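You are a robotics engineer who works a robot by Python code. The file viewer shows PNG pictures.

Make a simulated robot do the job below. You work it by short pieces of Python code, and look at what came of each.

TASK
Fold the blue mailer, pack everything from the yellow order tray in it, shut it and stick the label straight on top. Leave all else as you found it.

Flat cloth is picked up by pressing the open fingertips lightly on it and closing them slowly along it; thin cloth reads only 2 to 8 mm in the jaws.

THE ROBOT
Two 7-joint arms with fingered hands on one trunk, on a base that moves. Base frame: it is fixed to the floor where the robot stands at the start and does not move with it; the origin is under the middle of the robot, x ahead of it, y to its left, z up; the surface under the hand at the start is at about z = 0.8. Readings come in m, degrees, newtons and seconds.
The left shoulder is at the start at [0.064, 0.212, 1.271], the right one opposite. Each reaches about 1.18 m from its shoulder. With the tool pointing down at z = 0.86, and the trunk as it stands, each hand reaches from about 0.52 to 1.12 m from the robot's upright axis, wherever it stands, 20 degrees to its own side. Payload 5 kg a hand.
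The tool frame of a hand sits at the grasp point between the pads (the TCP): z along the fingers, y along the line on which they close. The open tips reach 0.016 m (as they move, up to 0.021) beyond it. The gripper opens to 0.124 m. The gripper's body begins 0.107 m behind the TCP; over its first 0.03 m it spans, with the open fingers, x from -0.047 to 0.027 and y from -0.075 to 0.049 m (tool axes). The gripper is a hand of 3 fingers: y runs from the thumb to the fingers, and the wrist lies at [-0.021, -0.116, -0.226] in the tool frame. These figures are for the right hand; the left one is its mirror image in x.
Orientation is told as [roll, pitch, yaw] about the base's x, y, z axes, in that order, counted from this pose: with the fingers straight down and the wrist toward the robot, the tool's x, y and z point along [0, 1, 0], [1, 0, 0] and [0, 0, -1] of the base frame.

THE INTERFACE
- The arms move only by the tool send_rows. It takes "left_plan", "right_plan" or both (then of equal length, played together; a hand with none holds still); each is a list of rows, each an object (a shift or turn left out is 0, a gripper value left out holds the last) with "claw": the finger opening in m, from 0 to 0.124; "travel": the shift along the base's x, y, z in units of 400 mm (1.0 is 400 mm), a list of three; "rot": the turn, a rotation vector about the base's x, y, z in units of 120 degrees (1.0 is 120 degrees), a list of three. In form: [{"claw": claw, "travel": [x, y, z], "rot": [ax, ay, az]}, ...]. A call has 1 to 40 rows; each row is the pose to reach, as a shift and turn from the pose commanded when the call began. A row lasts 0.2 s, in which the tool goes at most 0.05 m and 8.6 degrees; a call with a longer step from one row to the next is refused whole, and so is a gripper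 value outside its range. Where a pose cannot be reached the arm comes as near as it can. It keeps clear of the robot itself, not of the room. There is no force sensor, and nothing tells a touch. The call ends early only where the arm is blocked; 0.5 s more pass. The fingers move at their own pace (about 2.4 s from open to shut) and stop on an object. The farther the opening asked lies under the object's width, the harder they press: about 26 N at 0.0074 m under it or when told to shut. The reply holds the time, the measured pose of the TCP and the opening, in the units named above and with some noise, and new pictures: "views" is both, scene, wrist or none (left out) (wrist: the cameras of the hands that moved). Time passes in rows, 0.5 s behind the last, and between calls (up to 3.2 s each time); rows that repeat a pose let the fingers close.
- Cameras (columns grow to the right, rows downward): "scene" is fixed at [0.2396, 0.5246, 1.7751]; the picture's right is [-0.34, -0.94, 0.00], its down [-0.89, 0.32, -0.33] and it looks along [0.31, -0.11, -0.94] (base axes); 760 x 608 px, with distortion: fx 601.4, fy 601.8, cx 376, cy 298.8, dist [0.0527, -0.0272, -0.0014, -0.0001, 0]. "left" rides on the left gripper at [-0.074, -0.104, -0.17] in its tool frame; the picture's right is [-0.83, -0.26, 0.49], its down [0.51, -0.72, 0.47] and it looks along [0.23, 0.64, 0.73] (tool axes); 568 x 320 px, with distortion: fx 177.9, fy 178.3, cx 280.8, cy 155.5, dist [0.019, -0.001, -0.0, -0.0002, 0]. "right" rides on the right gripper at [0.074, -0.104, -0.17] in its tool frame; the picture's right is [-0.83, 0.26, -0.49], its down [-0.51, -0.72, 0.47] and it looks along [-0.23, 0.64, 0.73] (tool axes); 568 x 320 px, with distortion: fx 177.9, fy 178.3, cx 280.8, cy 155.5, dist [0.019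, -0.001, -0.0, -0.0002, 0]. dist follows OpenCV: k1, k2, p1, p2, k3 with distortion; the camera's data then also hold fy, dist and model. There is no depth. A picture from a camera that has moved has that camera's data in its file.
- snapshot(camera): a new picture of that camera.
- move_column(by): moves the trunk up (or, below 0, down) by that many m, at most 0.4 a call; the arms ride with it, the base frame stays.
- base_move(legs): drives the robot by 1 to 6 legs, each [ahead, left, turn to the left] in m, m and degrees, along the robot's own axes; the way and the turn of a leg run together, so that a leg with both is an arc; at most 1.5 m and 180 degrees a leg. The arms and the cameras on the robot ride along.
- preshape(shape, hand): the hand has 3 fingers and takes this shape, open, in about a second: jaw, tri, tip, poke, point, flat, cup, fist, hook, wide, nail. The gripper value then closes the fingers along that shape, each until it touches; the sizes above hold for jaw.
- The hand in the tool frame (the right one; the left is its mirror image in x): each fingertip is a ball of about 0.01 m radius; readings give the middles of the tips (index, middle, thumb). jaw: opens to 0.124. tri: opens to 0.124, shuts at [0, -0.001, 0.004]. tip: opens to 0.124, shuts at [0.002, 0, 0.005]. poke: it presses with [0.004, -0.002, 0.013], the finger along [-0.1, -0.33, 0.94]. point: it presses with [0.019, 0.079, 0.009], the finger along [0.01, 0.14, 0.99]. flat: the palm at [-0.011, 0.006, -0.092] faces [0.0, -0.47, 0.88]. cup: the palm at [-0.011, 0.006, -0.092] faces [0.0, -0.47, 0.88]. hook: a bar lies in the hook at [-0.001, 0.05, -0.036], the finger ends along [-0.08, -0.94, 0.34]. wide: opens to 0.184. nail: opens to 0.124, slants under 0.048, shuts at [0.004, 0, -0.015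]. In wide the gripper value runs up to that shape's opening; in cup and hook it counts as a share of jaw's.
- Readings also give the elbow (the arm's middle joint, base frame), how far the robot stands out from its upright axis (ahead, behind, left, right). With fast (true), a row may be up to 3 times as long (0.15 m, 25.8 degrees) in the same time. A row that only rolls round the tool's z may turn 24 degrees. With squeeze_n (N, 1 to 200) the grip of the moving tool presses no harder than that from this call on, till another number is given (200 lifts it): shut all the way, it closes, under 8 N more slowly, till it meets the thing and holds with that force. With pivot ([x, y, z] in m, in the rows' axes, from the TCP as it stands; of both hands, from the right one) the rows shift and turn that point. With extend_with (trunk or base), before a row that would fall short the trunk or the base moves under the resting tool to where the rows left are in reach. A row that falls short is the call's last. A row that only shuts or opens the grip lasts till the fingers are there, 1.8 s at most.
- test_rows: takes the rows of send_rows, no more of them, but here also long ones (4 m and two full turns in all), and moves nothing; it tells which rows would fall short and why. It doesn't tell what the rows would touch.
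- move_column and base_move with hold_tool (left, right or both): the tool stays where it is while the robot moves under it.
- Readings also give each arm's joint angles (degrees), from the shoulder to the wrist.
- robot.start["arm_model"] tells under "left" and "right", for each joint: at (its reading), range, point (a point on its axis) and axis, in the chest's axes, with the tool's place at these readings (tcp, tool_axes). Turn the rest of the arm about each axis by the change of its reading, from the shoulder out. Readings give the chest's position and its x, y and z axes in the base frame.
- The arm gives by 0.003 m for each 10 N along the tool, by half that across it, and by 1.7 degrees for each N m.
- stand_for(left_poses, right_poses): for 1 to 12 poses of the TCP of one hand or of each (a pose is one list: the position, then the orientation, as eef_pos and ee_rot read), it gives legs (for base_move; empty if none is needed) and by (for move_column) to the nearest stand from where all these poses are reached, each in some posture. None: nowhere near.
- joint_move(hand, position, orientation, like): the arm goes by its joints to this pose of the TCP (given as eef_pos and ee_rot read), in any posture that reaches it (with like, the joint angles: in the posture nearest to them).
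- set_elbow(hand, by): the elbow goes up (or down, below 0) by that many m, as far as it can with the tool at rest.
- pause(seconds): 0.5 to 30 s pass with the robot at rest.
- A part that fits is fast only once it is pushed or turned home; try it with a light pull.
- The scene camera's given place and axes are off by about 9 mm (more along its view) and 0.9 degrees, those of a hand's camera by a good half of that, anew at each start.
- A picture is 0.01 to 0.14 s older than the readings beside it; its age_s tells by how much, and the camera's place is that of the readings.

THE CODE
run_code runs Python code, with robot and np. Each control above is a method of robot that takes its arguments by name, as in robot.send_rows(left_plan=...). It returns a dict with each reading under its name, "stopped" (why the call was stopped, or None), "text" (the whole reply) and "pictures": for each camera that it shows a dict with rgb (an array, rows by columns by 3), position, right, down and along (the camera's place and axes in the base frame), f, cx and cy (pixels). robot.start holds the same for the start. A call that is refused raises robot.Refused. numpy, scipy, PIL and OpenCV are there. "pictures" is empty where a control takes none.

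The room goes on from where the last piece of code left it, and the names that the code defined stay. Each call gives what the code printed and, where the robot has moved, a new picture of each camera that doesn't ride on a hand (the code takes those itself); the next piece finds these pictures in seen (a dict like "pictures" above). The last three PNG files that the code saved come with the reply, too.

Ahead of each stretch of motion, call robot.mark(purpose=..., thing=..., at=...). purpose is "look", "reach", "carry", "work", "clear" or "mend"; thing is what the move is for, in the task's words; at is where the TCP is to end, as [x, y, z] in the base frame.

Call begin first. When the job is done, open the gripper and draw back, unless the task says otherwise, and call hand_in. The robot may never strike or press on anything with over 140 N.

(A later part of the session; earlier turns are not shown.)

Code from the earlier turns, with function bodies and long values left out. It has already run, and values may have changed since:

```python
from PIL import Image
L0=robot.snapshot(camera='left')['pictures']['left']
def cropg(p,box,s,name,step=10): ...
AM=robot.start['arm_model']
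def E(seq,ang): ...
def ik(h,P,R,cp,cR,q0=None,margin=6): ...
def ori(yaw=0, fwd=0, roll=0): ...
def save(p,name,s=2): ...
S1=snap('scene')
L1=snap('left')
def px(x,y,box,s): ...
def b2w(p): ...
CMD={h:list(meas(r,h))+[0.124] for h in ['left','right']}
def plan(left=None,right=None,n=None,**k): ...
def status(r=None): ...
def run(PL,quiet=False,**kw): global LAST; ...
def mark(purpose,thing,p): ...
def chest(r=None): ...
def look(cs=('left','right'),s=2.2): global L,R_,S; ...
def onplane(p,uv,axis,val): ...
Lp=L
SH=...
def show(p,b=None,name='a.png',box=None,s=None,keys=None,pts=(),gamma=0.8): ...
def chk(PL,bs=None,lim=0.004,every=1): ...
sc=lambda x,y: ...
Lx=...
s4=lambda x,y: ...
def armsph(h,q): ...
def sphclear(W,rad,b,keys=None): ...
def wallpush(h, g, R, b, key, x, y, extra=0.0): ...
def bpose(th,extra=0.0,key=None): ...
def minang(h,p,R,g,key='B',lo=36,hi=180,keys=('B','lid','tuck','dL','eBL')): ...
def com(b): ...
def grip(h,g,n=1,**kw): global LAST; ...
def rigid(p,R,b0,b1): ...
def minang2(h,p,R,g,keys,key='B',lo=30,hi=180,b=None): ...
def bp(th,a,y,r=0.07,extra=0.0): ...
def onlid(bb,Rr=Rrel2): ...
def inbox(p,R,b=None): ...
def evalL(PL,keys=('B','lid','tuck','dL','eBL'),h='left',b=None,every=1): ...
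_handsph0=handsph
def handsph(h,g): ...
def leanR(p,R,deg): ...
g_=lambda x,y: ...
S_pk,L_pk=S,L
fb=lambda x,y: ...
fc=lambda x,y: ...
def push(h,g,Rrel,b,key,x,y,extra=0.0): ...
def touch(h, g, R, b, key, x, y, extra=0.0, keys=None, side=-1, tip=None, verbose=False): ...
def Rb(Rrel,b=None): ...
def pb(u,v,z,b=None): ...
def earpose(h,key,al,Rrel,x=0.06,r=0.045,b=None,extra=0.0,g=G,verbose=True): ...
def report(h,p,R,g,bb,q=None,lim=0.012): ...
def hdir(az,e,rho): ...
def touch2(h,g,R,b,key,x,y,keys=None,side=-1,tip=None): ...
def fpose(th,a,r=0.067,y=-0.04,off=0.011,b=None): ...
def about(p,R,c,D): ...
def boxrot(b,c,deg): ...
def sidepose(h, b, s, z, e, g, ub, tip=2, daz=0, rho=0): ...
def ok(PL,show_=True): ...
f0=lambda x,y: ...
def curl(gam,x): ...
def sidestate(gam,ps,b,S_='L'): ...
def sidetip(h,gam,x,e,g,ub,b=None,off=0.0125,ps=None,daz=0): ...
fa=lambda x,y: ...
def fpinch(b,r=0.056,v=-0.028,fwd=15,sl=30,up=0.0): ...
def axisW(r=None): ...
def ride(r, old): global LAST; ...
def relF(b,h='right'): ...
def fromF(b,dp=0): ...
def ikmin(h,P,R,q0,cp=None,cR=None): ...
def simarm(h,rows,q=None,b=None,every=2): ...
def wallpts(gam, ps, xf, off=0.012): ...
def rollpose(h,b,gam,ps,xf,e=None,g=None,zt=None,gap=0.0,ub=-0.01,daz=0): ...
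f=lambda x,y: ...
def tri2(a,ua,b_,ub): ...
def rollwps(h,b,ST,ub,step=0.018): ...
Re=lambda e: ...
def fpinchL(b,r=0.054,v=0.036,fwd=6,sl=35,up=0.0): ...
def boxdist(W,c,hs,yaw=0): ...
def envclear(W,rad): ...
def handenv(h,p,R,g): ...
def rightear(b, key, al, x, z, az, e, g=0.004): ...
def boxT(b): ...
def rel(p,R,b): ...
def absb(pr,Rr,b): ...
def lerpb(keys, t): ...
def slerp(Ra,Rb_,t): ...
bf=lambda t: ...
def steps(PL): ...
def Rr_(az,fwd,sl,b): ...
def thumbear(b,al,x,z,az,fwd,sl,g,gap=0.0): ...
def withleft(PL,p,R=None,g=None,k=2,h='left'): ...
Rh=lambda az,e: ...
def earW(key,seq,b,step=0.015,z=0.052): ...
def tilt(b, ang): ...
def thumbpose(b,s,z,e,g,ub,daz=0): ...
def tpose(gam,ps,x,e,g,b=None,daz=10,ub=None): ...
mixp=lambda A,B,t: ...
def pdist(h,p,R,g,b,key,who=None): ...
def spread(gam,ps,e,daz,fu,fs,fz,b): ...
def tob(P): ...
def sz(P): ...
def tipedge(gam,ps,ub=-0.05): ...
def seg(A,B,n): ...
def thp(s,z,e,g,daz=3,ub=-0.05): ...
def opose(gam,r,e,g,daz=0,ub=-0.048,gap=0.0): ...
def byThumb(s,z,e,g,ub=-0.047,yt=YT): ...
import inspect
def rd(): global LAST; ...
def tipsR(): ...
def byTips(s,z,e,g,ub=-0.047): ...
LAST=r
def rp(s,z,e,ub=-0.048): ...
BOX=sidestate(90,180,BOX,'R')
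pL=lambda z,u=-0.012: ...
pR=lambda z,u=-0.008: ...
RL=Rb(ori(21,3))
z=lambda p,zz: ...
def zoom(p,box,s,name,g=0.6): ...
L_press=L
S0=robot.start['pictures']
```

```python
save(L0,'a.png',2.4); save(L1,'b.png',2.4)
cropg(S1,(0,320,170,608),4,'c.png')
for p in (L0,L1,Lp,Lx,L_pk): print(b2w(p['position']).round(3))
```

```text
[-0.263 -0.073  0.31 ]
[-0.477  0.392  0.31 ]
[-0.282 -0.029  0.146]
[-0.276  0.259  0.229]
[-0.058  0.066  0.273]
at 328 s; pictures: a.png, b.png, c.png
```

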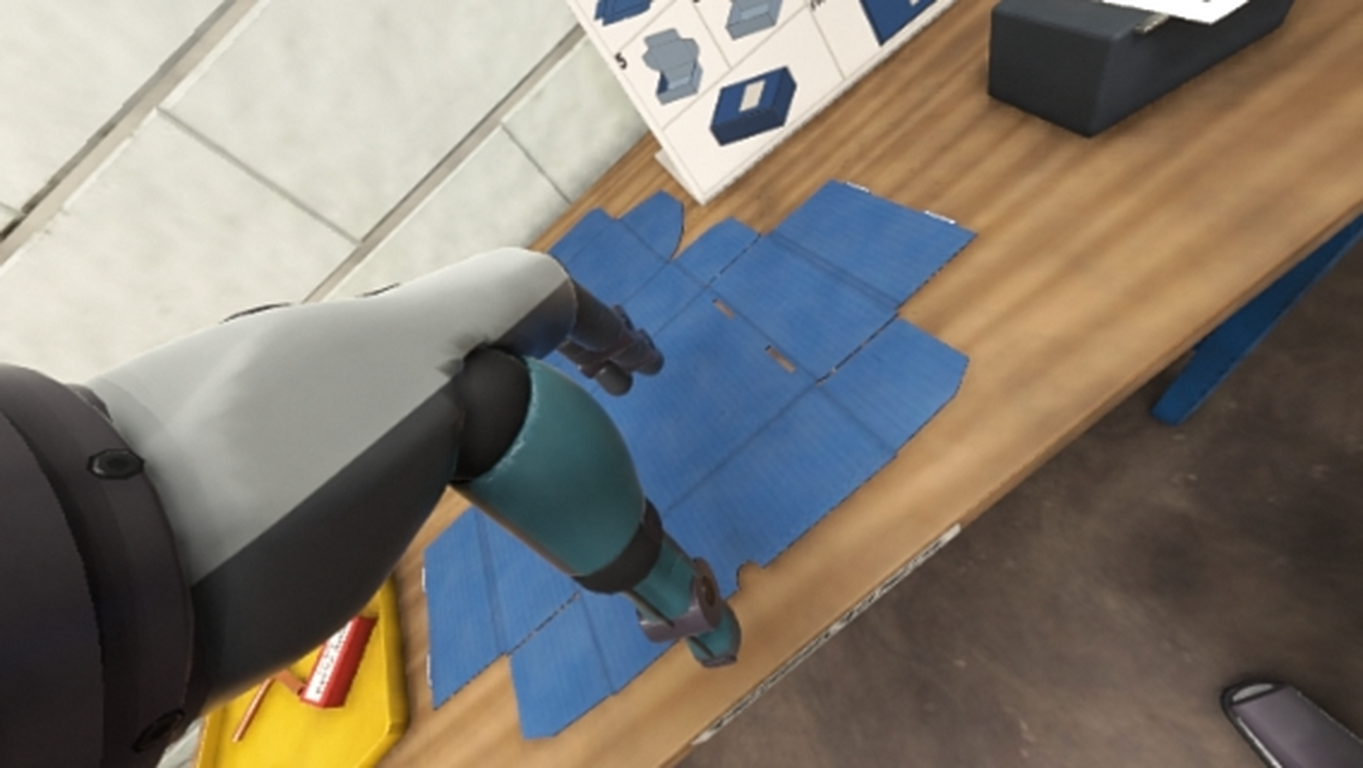

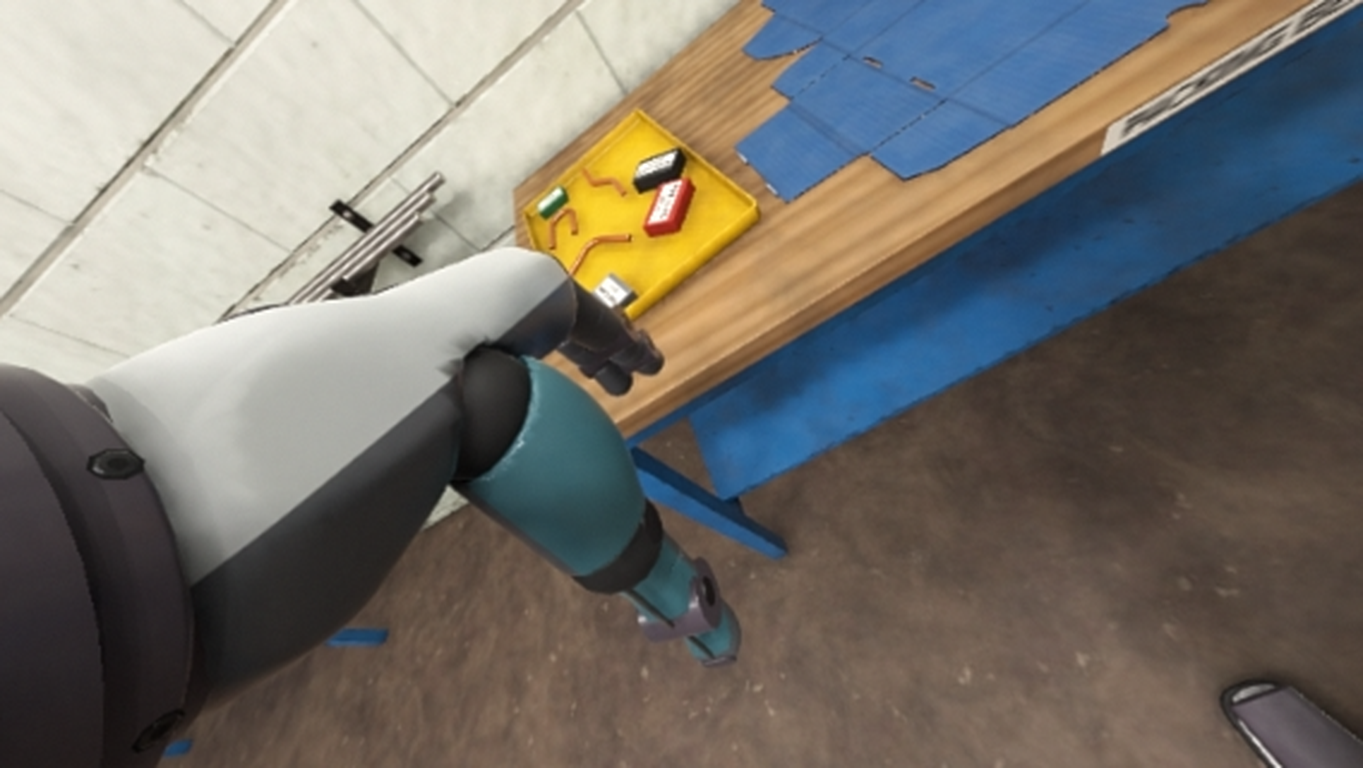

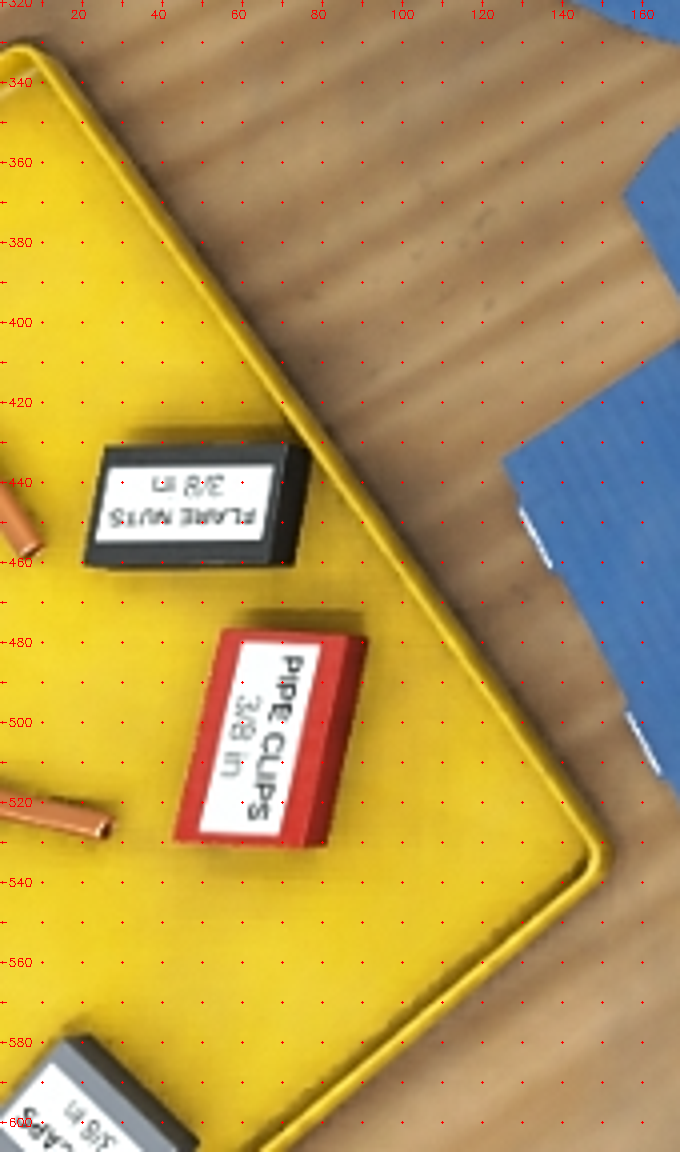

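```python
bs=(0,320,170,608); bl=(130,190,310,320)
s_=lambda x,y:px(x,y,bs,4); l_=lambda x,y:px(x,y,bl,7)
for a,b in [((105,446),(718,592)),((289,441),(975,680)),((83,566),(641,860)),((31,550),(615,765))]:
    print(tri2(S1,s_(*a),L_press,l_(*b)))
for nm,C in [('black',[(105,446),(289,441),(270,567),(83,566)]),('red',[(222,629),(347,633),(303,846),(173,842)])]:
    for zz in (0.025,0.03,0.035):
        P=np.array([onplane(S1,s_(*c),2,zz) for c in C]); print(nm,zz,P.mean(0).round(4),[round(np.linalg.norm(P[i]-P[i-1]),4) for i in range(4)],[round(np.degrees(np.arctan2(*(P[i]-P[i-1])[1::-1])),1) for i in range(4)])
for top,bot in [((270,567),(295,566)),((303,846),(326,846)),((347,633),(369,637))]:
    B=onplane(S1,s_(*bot),2,0.003)
    print([ (zz,(onplane(S1,s_(*top),2,zz)-B)[:2].round(4)) for zz in (0.02,0.025,0.03,0.035)])
# tubes and green carton from the left camera
for nm,C,zz in [('offset',[(480,228),(490,400),(590,490),(615,765)],0.008),('U',[(195,900),(235,700),(320,595),(350,660),(315,900)],0.008),('green',[(335,323),(328,440),(192,548),(205,420)],0.022)]:
    print(nm,[onplane(L_press,l_(*c),2,zz).round(3).tolist() for c in C])
cropg(L1,(205,40,325,140),10,'a.png')
```

```text
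(array([0.157, 0.408, 0.034]), np.float64(0.0044))
(array([0.12 , 0.352, 0.035]), np.float64(0.0062))
(array([0.123, 0.435, 0.029]), np.float64(0.0059))
(array([0.144, 0.454, 0.016]), np.float64(0.0052))
black 0.025 [0.1206 0.3947 0.025 ] [np.float64(0.0444), np.float64(0.069), np.float64(0.0467), np.float64(0.0694)] [np.float64(-33.0), np.float64(-122.7), np.float64(147.4), np.float64(55.4)]
black 0.03 [0.1187 0.3928 0.03  ] [np.float64(0.0441), np.float64(0.0686), np.float64(0.0465), np.float64(0.069)] [np.float64(-33.0), np.float64(-122.7), np.float64(147.4), np.float64(55.4)]
black 0.035 [0.1167 0.3909 0.035 ] [np.float64(0.0439), np.float64(0.0683), np.float64(0.0462), np.float64(0.0686)] [np.float64(-33.0), np.float64(-122.7), np.float64(147.4), np.float64(55.4)]
red 0.025 [0.0275 0.4056 0.025 ] [np.float64(0.074), np.float64(0.0464), np.float64(0.074), np.float64(0.0469)] [np.float64(-36.9), np.float64(-126.1), np.float64(143.5), np.float64(53.9)]
red 0.03 [0.0261 0.4036 0.03  ] [np.float64(0.0736), np.float64(0.0461), np.float64(0.0736), np.float64(0.0466)] [np.float64(-36.9), np.float64(-126.1), np.float64(143.5), np.float64(53.9)]
red 0.035 [0.0247 0.4017 0.035 ] [np.float64(0.0732), np.float64(0.0459), np.float64(0.0732), np.float64(0.0464)] [np.float64(-36.9), np.float64(-126.1), np.float64(143.5), np.float64(53.9)]
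[(0.02, array([-0.0008,  0.0018])), (0.025, array([-0.0025,  0.    ])), (0.03, array([-0.0042, -0.0018])), (0.035, array([-0.0059, -0.0036]))]
[(0.02, array([0.0007, 0.0002])), (0.025, array([-0.0004, -0.0017])), (0.03, array([-0.0016, -0.0037])), (0.035, array([-0.0028, -0.0057]))]
[(0.02, array([0.0009, 0.0003])), (0.025, array([-0.0006, -0.0014])), (0.03, array([-0.0021, -0.0032])), (0.035, array([-0.0036, -0.0049]))]
offset [[0.304, 0.511, 0.008], [0.248, 0.504, 0.008], [0.208, 0.468, 0.008], [0.149, 0.463, 0.008]]
U [[0.171, 0.599, 0.008], [0.211, 0.596, 0.008], [0.224, 0.566, 0.008], [0.203, 0.552, 0.008], [0.156, 0.556, 0.008]]
green [[0.292, 0.554, 0.022], [0.257, 0.551, 0.022], [0.251, 0.604, 0.022], [0.289, 0.609, 0.022]]
at 328 s; pictures: a.png
```

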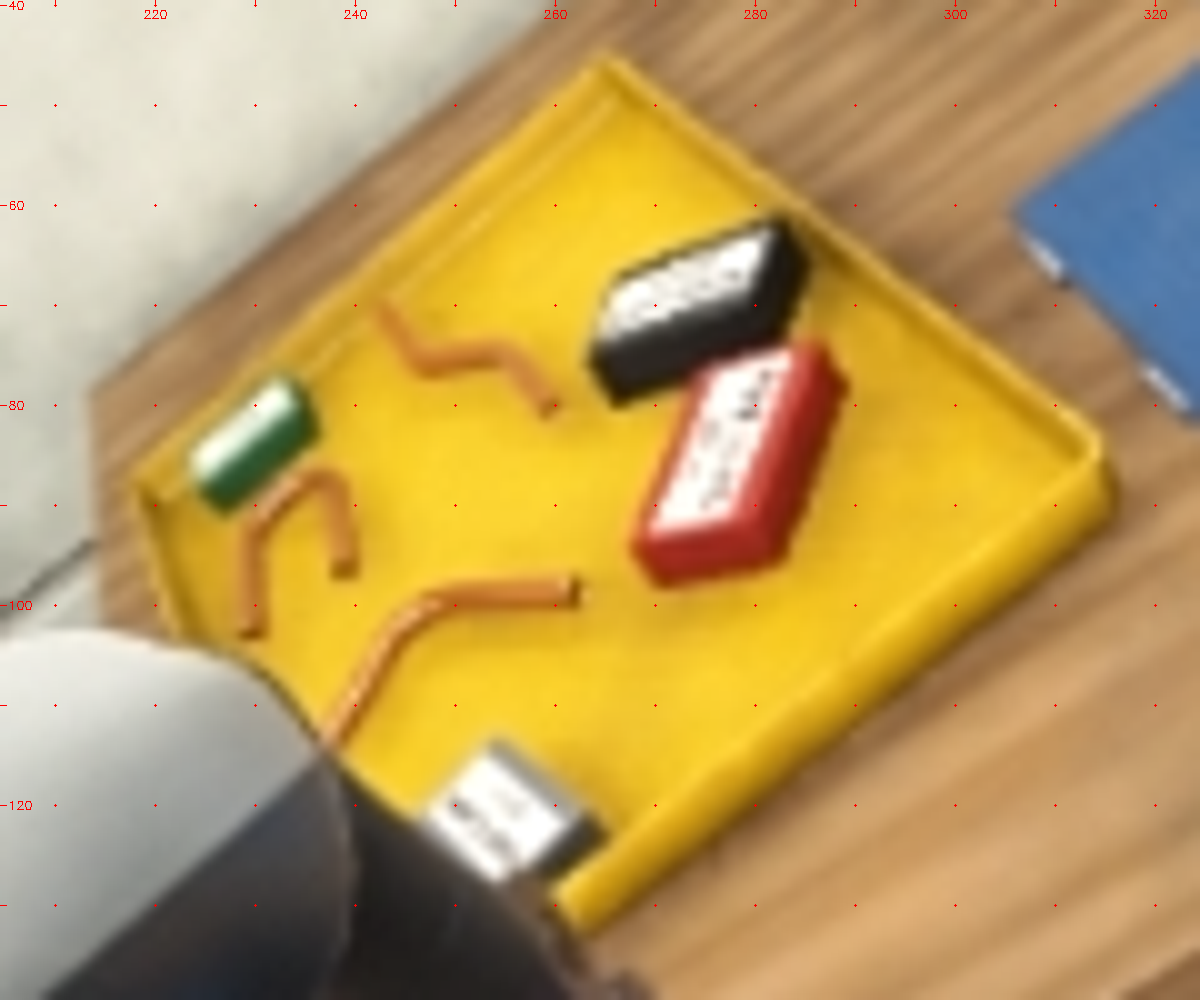

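```python
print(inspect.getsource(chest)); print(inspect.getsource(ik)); print(AM['left']['range']); print(AM['right']['range'])
print(SH['dL'].round(3).tolist() if hasattr(SH['dL'],'round') else SH['dL']); print(np.array(SH['tuck']).round(3).tolist())
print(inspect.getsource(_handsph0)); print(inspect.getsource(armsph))
print([onplane(L_press,l_(*c),2,0.026).round(3) for c in [(718,592),(975,680),(641,860)]])
print(LAST['text'])
```

```text
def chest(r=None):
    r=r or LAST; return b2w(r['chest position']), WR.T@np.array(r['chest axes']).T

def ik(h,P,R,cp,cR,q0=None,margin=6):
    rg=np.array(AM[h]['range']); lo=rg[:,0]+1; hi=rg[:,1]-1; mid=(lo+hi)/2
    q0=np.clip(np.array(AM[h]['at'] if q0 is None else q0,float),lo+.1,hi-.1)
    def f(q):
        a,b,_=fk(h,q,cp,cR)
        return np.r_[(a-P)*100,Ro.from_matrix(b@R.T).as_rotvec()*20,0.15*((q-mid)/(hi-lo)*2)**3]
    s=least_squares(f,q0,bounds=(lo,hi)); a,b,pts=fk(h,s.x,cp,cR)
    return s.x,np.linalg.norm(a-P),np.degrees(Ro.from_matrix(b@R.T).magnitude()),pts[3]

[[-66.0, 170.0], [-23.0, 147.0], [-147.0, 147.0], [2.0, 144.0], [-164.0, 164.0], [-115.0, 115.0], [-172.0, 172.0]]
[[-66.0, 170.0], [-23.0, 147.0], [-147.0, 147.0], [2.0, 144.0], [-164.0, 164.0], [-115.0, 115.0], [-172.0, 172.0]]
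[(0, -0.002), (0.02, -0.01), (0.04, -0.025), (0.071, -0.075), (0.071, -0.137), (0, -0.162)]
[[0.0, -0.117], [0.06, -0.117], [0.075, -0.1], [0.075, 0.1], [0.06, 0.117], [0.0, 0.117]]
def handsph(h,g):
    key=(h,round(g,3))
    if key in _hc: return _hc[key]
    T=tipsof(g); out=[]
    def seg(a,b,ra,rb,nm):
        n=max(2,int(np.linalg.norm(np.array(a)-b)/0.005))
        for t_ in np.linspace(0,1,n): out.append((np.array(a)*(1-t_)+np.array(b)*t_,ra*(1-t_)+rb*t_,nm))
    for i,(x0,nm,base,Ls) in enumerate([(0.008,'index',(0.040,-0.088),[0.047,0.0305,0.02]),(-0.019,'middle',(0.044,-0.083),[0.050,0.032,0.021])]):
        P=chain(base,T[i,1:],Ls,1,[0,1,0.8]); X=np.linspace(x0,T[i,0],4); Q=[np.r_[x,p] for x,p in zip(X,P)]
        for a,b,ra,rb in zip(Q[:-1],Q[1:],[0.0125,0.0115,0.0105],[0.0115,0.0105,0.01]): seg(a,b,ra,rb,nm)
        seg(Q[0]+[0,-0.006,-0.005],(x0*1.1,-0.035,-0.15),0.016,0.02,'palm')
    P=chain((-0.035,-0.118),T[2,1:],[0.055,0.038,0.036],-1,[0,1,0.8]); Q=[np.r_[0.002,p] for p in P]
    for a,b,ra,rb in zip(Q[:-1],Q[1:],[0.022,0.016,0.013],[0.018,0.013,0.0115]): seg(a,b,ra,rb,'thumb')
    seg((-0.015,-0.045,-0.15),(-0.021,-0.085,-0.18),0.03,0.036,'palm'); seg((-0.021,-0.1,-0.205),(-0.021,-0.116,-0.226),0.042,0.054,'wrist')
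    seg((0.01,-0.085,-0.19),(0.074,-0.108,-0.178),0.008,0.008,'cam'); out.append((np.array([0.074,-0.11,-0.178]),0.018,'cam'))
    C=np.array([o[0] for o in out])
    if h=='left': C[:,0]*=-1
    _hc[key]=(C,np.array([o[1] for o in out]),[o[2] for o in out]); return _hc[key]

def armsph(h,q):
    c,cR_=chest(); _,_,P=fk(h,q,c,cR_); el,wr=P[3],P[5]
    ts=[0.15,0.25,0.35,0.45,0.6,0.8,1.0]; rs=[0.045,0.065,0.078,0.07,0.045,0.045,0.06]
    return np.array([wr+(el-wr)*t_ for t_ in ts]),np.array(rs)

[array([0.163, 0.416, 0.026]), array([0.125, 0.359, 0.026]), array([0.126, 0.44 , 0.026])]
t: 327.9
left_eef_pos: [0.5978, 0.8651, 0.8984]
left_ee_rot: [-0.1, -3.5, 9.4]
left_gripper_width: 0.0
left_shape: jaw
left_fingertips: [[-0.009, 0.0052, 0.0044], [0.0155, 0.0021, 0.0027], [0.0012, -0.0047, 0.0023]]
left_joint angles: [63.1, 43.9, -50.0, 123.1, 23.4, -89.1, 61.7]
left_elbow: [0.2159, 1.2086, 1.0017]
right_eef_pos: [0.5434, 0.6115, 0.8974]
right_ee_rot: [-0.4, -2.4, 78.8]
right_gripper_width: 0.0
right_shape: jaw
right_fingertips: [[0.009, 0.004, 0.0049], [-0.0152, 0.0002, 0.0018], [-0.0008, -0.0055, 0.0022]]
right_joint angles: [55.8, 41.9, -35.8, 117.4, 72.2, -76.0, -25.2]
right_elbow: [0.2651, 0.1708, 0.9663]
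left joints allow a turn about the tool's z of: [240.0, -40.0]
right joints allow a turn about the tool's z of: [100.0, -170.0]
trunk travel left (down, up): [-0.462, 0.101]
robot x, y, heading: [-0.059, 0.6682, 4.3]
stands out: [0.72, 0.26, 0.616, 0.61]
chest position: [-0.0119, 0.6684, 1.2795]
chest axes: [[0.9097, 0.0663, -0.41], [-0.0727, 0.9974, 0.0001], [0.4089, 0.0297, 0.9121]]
at 328 s; pictures: none, as the robot has not moved
```

```python
def ikb(h,p,R,back=0,left=0,q0=None,turn=0,up=0):
    c,cR_=chest(); ax,hd=axisW(); d=E('z',hd)@np.array([-back,left,up]); A3=np.r_[ax,0]
    c=A3+E('z',turn)@(c-A3)+d; cR_=E('z',turn)@cR_
    q,e,er,el=ik(h,np.array(p,float),R,c,cR_,LAST[h+'_joint angles'] if q0 is None else q0)
    return q.round(0).astype(int).tolist(),round(e,3),round(er,1),el.round(2).tolist()
print(axisW())
picks={'black':((0.125,0.399,0.018),-33),'red_len':((0.031,0.41,0.018),-37),'red_w':((0.031,0.41,0.018),53),'grey':((-0.05,0.53,0.018),0),'grey2':((-0.05,0.53,0.018),-80),'green':((0.272,0.58,0.018),6),'offset':((0.23,0.485,0.018),-65),'U':((0.19,0.575,0.018),-87),'U2':((0.22,0.575,0.018),0),'L':((0.05,0.52,0.018),-20)}
for k,(p,yaw) in picks.items():
    for back in (0,0.12):
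        print(k,back,ikb('left',p,ori(yaw,0),back))
for back in (0,0.12):
    print('place',back,ikb('left',pb(0.0,0.05,0.02),Rb(ori(0,5)),back),ikb('left',pb(0.04,-0.06,0.02),Rb(ori(-90,0)),back))
    for h,sg in (('left',1),('right',-1)):
        for beta,e,x,n_ in [(40,25,0.08,0),(55,30,0.0,0.06)]:
            R=Rb(hdir(-sg*beta,e,sg*90)); 
            print(h,back,beta,R[:,1].round(2),ikb(h,pb(0.087-n_-0.02,sg*(0.122+x-0.03),0.19),R,back))
```

```text
(array([-0.49717105,  0.24389656]), np.float64(-9.5))
black 0 ([55, 68, -54, 124, 42, -52, 36], np.float64(0.0), np.float64(0.0), [-0.2, 0.84, 0.31])
black 0.12 ([67, 58, -58, 108, 50, -53, 25], np.float64(0.0), np.float64(0.0), [-0.25, 0.81, 0.28])
red_len 0 ([41, 75, -47, 135, 36, -49, 38], np.float64(0.0), np.float64(0.0), [-0.26, 0.88, 0.34])
red_len 0.12 ([58, 66, -55, 120, 47, -51, 28], np.float64(0.0), np.float64(0.0), [-0.31, 0.85, 0.3])
red_w 0 ([93, 55, -103, 134, 39, -109, 145], np.float64(0.0), np.float64(0.0), [-0.06, 0.76, 0.36])
red_w 0.12 ([98, 50, -101, 119, 43, -102, 136], np.float64(0.0), np.float64(0.0), [-0.14, 0.75, 0.37])
grey 0 ([-1, 98, -24, 143, 6, -53, 101], np.float64(0.012), np.float64(2.4), [-0.27, 0.9, 0.5])
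grey 0.12 ([35, 80, -42, 134, 23, -62, 76], np.float64(0.0), np.float64(0.0), [-0.39, 0.91, 0.37])
grey2 0 ([46, 95, -60, 128, 105, -29, -57], np.float64(0.0), np.float64(0.0), [-0.31, 0.91, 0.49])
grey2 0.12 ([25, 73, -18, 115, 95, -56, -51], np.float64(0.0), np.float64(0.0), [-0.41, 0.9, 0.32])
green 0 ([62, 70, -55, 105, 39, -57, 59], np.float64(0.0), np.float64(0.0), [-0.19, 0.85, 0.33])
green 0.12 ([73, 58, -59, 86, 43, -57, 49], np.float64(0.0), np.float64(0.0), [-0.23, 0.8, 0.3])
offset 0 ([56, 63, -42, 98, 88, -56, -38], np.float64(0.0), np.float64(0.0), [-0.18, 0.82, 0.28])
offset 0.12 ([70, 51, -48, 77, 89, -61, -46], np.float64(0.0), np.float64(0.0), [-0.21, 0.76, 0.26])
U 0 ([52, 67, -36, 92, 104, -69, -71], np.float64(0.0), np.float64(0.0), [-0.21, 0.84, 0.3])
U 0.12 ([72, 56, -50, 71, 104, -74, -76], np.float64(0.0), np.float64(0.0), [-0.22, 0.79, 0.29])
U2 0 ([54, 75, -50, 112, 39, -54, 57], np.float64(0.0), np.float64(0.0), [-0.23, 0.87, 0.35])
U2 0.12 ([68, 63, -57, 95, 44, -55, 47], np.float64(0.0), np.float64(0.0), [-0.26, 0.83, 0.31])
L 0 ([23, 87, -33, 132, 29, -42, 59], np.float64(0.0), np.float64(0.0), [-0.29, 0.9, 0.43])
L 0.12 ([50, 74, -48, 119, 43, -49, 41], np.float64(0.0), np.float64(0.0), [-0.35, 0.89, 0.34])
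place 0 ([70, 45, -69, 120, 23, -69, 58], np.float64(0.0), np.float64(0.0), [-0.08, 0.7, 0.23]) ([83, 29, -73, 90, 92, -67, -55], np.float64(0.0), np.float64(0.0), [0.01, 0.57, 0.25])
left 0 40 [0.91 0.42 0.  ] ([34, 28, -9, 121, 23, -53, 84], np.float64(0.0), np.float64(0.0), [-0.26, 0.64, 0.06])
left 0 55 [0.99 0.17 0.  ] ([33, 37, -15, 128, 35, -53, 80], np.float64(0.0), np.float64(0.0), [-0.26, 0.7, 0.09])
right 0 40 [ 0.26 -0.97  0.  ] ([23, 11, -17, 136, -27, -72, 106], np.float64(0.0), np.float64(0.0), [-0.45, -0.06, -0.0])
right 0 55 [ 0.5  -0.87  0.  ] ([25, 13, -24, 140, -19, -76, 98], np.float64(0.0), np.float64(0.0), [-0.44, -0.07, 0.0])
place 0.12 ([75, 38, -67, 102, 30, -62, 48], np.float64(0.0), np.float64(0.0), [-0.16, 0.67, 0.23]) ([88, 19, -70, 65, 97, -73, -69], np.float64(0.0), np.float64(0.0), [-0.08, 0.51, 0.27])
left 0.12 40 [0.91 0.42 0.  ] ([48, 27, -16, 104, 26, -47, 82], np.float64(0.0), np.float64(0.0), [-0.28, 0.63, 0.09])
left 0.12 55 [0.99 0.17 0.  ] ([48, 36, -24, 111, 40, -49, 77], np.float64(0.0), np.float64(0.0), [-0.28, 0.69, 0.12])
right 0.12 40 [ 0.26 -0.97  0.  ] ([37, 11, -17, 121, -23, -70, 108], np.float64(0.0), np.float64(0.0), [-0.47, -0.06, 0.02])
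right 0.12 55 [ 0.5  -0.87  0.  ] ([38, 14, -24, 125, -13, -73, 101], np.float64(0.0), np.float64(0.0), [-0.46, -0.08, 0.03])
at 328 s; pictures: none, as the robot has not moved
```

```python
pl,_,_=CMD['left']; pr,Rr,_=CMD['right']
PL=plan(left=[(z(pl,0.12),RL,0.0),(np.array([0.195,0.335,0.17]),ori(-8,0),0.05)],right=[(z(pr,0.12),Rr,0.0),(np.array([0.07,-0.03,0.16]),Rr,0.03),(np.array([0.06,-0.13,0.17]),Rb(hdir(75,70,0)),0.06)])
print(len(PL['left'])); steps(PL); chk(PL,lim=0.012)
simarm('right',PL['right'],every=4); print(handenv('right',*PL['right'][-1]))
if ok(PL):
    mark('clear','blue mailer',PL['right'][-1][0])
    r=run(PL,quiet=True); old=LAST
    look(()); L_a=L
    mark('reach','yellow order tray',PL['left'][-1][0]+[-0.118,0.02,0])
    r=robot.base_move(legs=[[-0.12,0,0]]); print(r['stopped']); ride(r,old); status()
    look(()); L_b=L; save(L,'l.png',2.4); show(S,BOX,'s.png',box=(0,180,380,480))
    zoom(L_a,(280,100,568,300),4,'a.png')
```

```text
7
left max step 0.0319 0.8
right max step 0.0353 7.3
0 [0.074 0.04  0.122] [ 58  42 -35 118  74 -78 -23] 0.0 0.0 el [-0.3  -0.32  0.18] env 133 box 142
4 [ 0.066 -0.068  0.164] [ 50  53 -21 118  86 -72 -30] 0.0 0.0 el [-0.37 -0.37  0.22] env 183 box 240
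6 [ 0.06 -0.13  0.17] [ 34  56  -5 117  93 -61 -35] 0.0 0.0 el [-0.46 -0.38  0.21] env 157 box 313
('palm', 123)
every row is in reach
["left joints allow a turn about the tool's z of: [230.0, -100.0]", "right joints allow a turn about the tool's z of: [170.0, -160.0]"]
None
t 332.5 stopped None
left pos [0.0765 0.353  0.1694] err mm [-0.8 -1.4 -1. ] rot err [ 0.2 -0.  -0. ] w 0.0497 q [67.6, 50.7, -44.0, 125.2, 38.2, -90.3, 54.9] elbow [-0.22  0.77  0.25]
   tips [[0.1101, 0.3398, 0.1645], [0.112, 0.3644, 0.1649], [0.0405, 0.3587, 0.1668]]
right pos [-0.0578 -0.1103  0.1689] err mm [-0.  -1.  -1.2] rot err [-0.1 -0.3  0.2] w 0.0585 q [33.7, 58.3, -6.6, 117.9, 94.0, -58.5, -35.7] elbow [-0.57 -0.37  0.22]
   tips [[-0.0391, -0.0756, 0.1779], [-0.0192, -0.0909, 0.1781], [-0.0809, -0.1388, 0.152]]
at 332 s; pictures: scene, l.png, s.png, a.png
```

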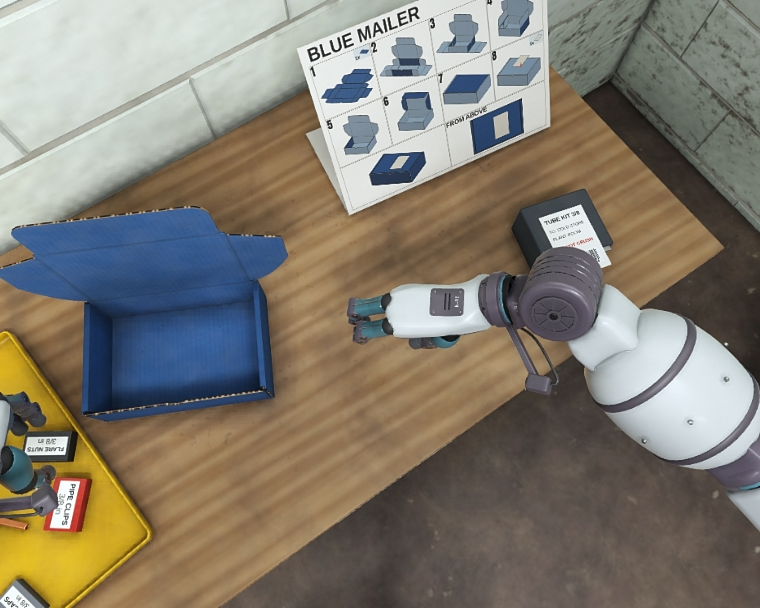

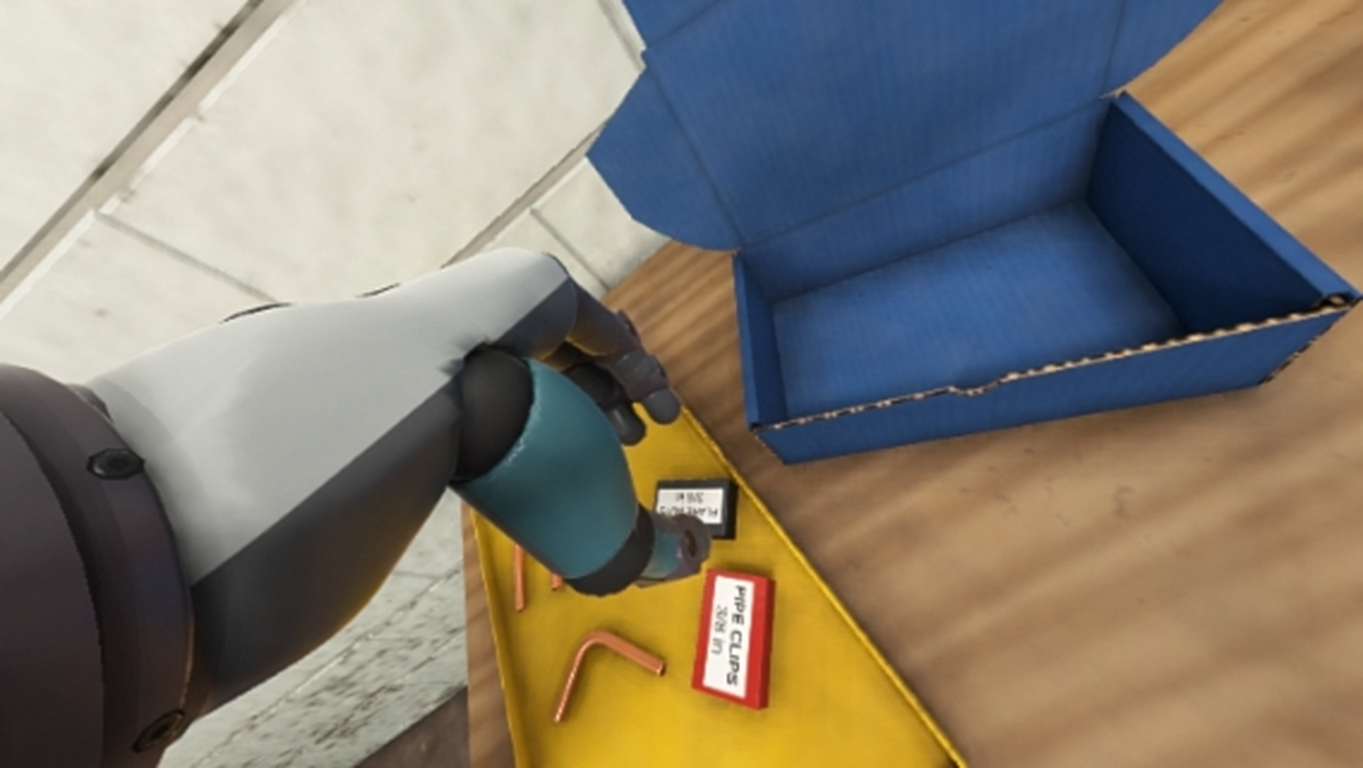

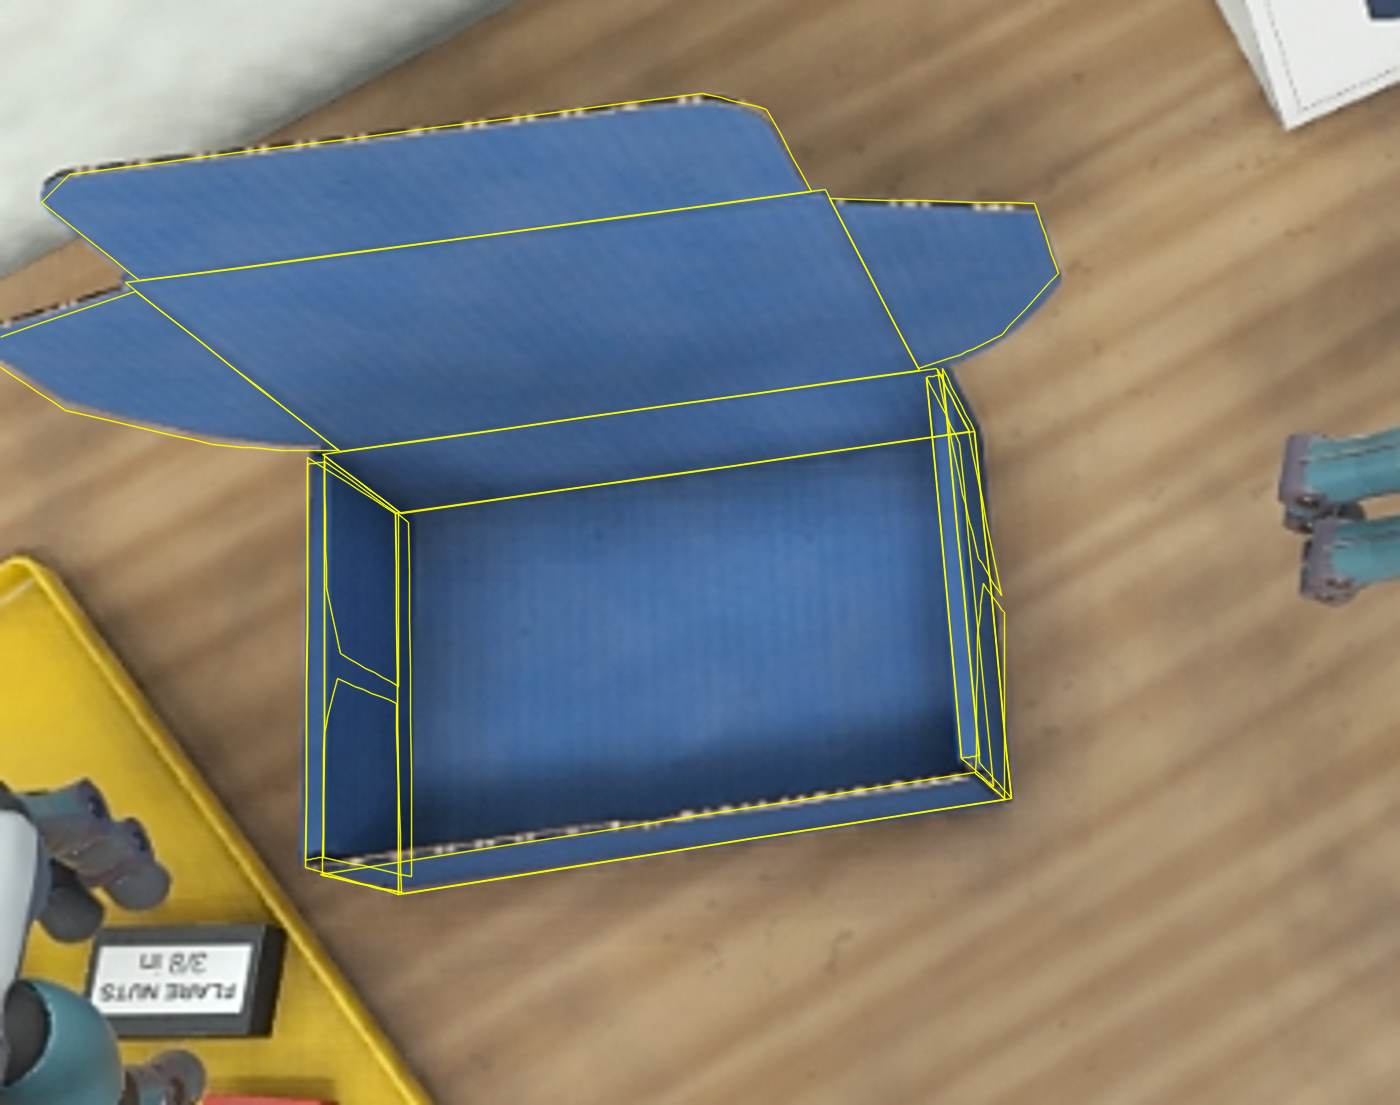

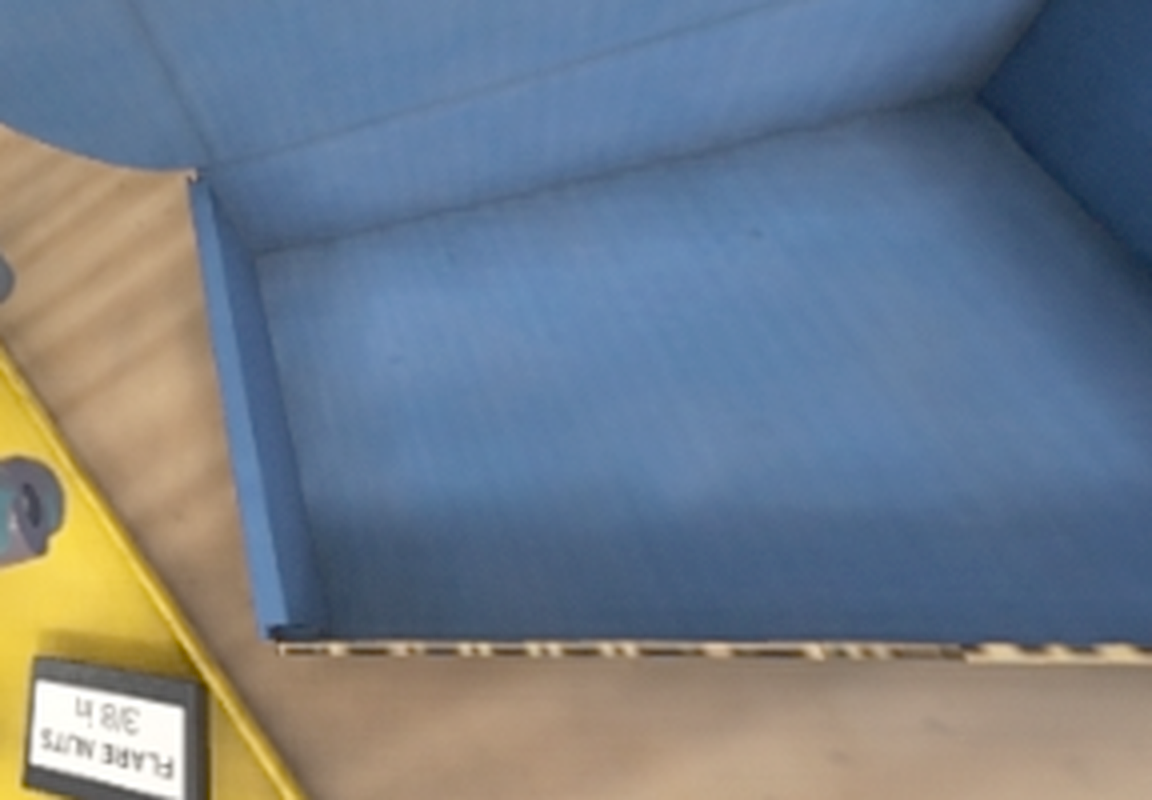

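```python
cropg(L_b,(190,180,350,320),8,'a.png'); cropg(L_a,(170,190,350,320),7,'b.png')
```

```text
at 332 s; pictures: a.png, b.png
```

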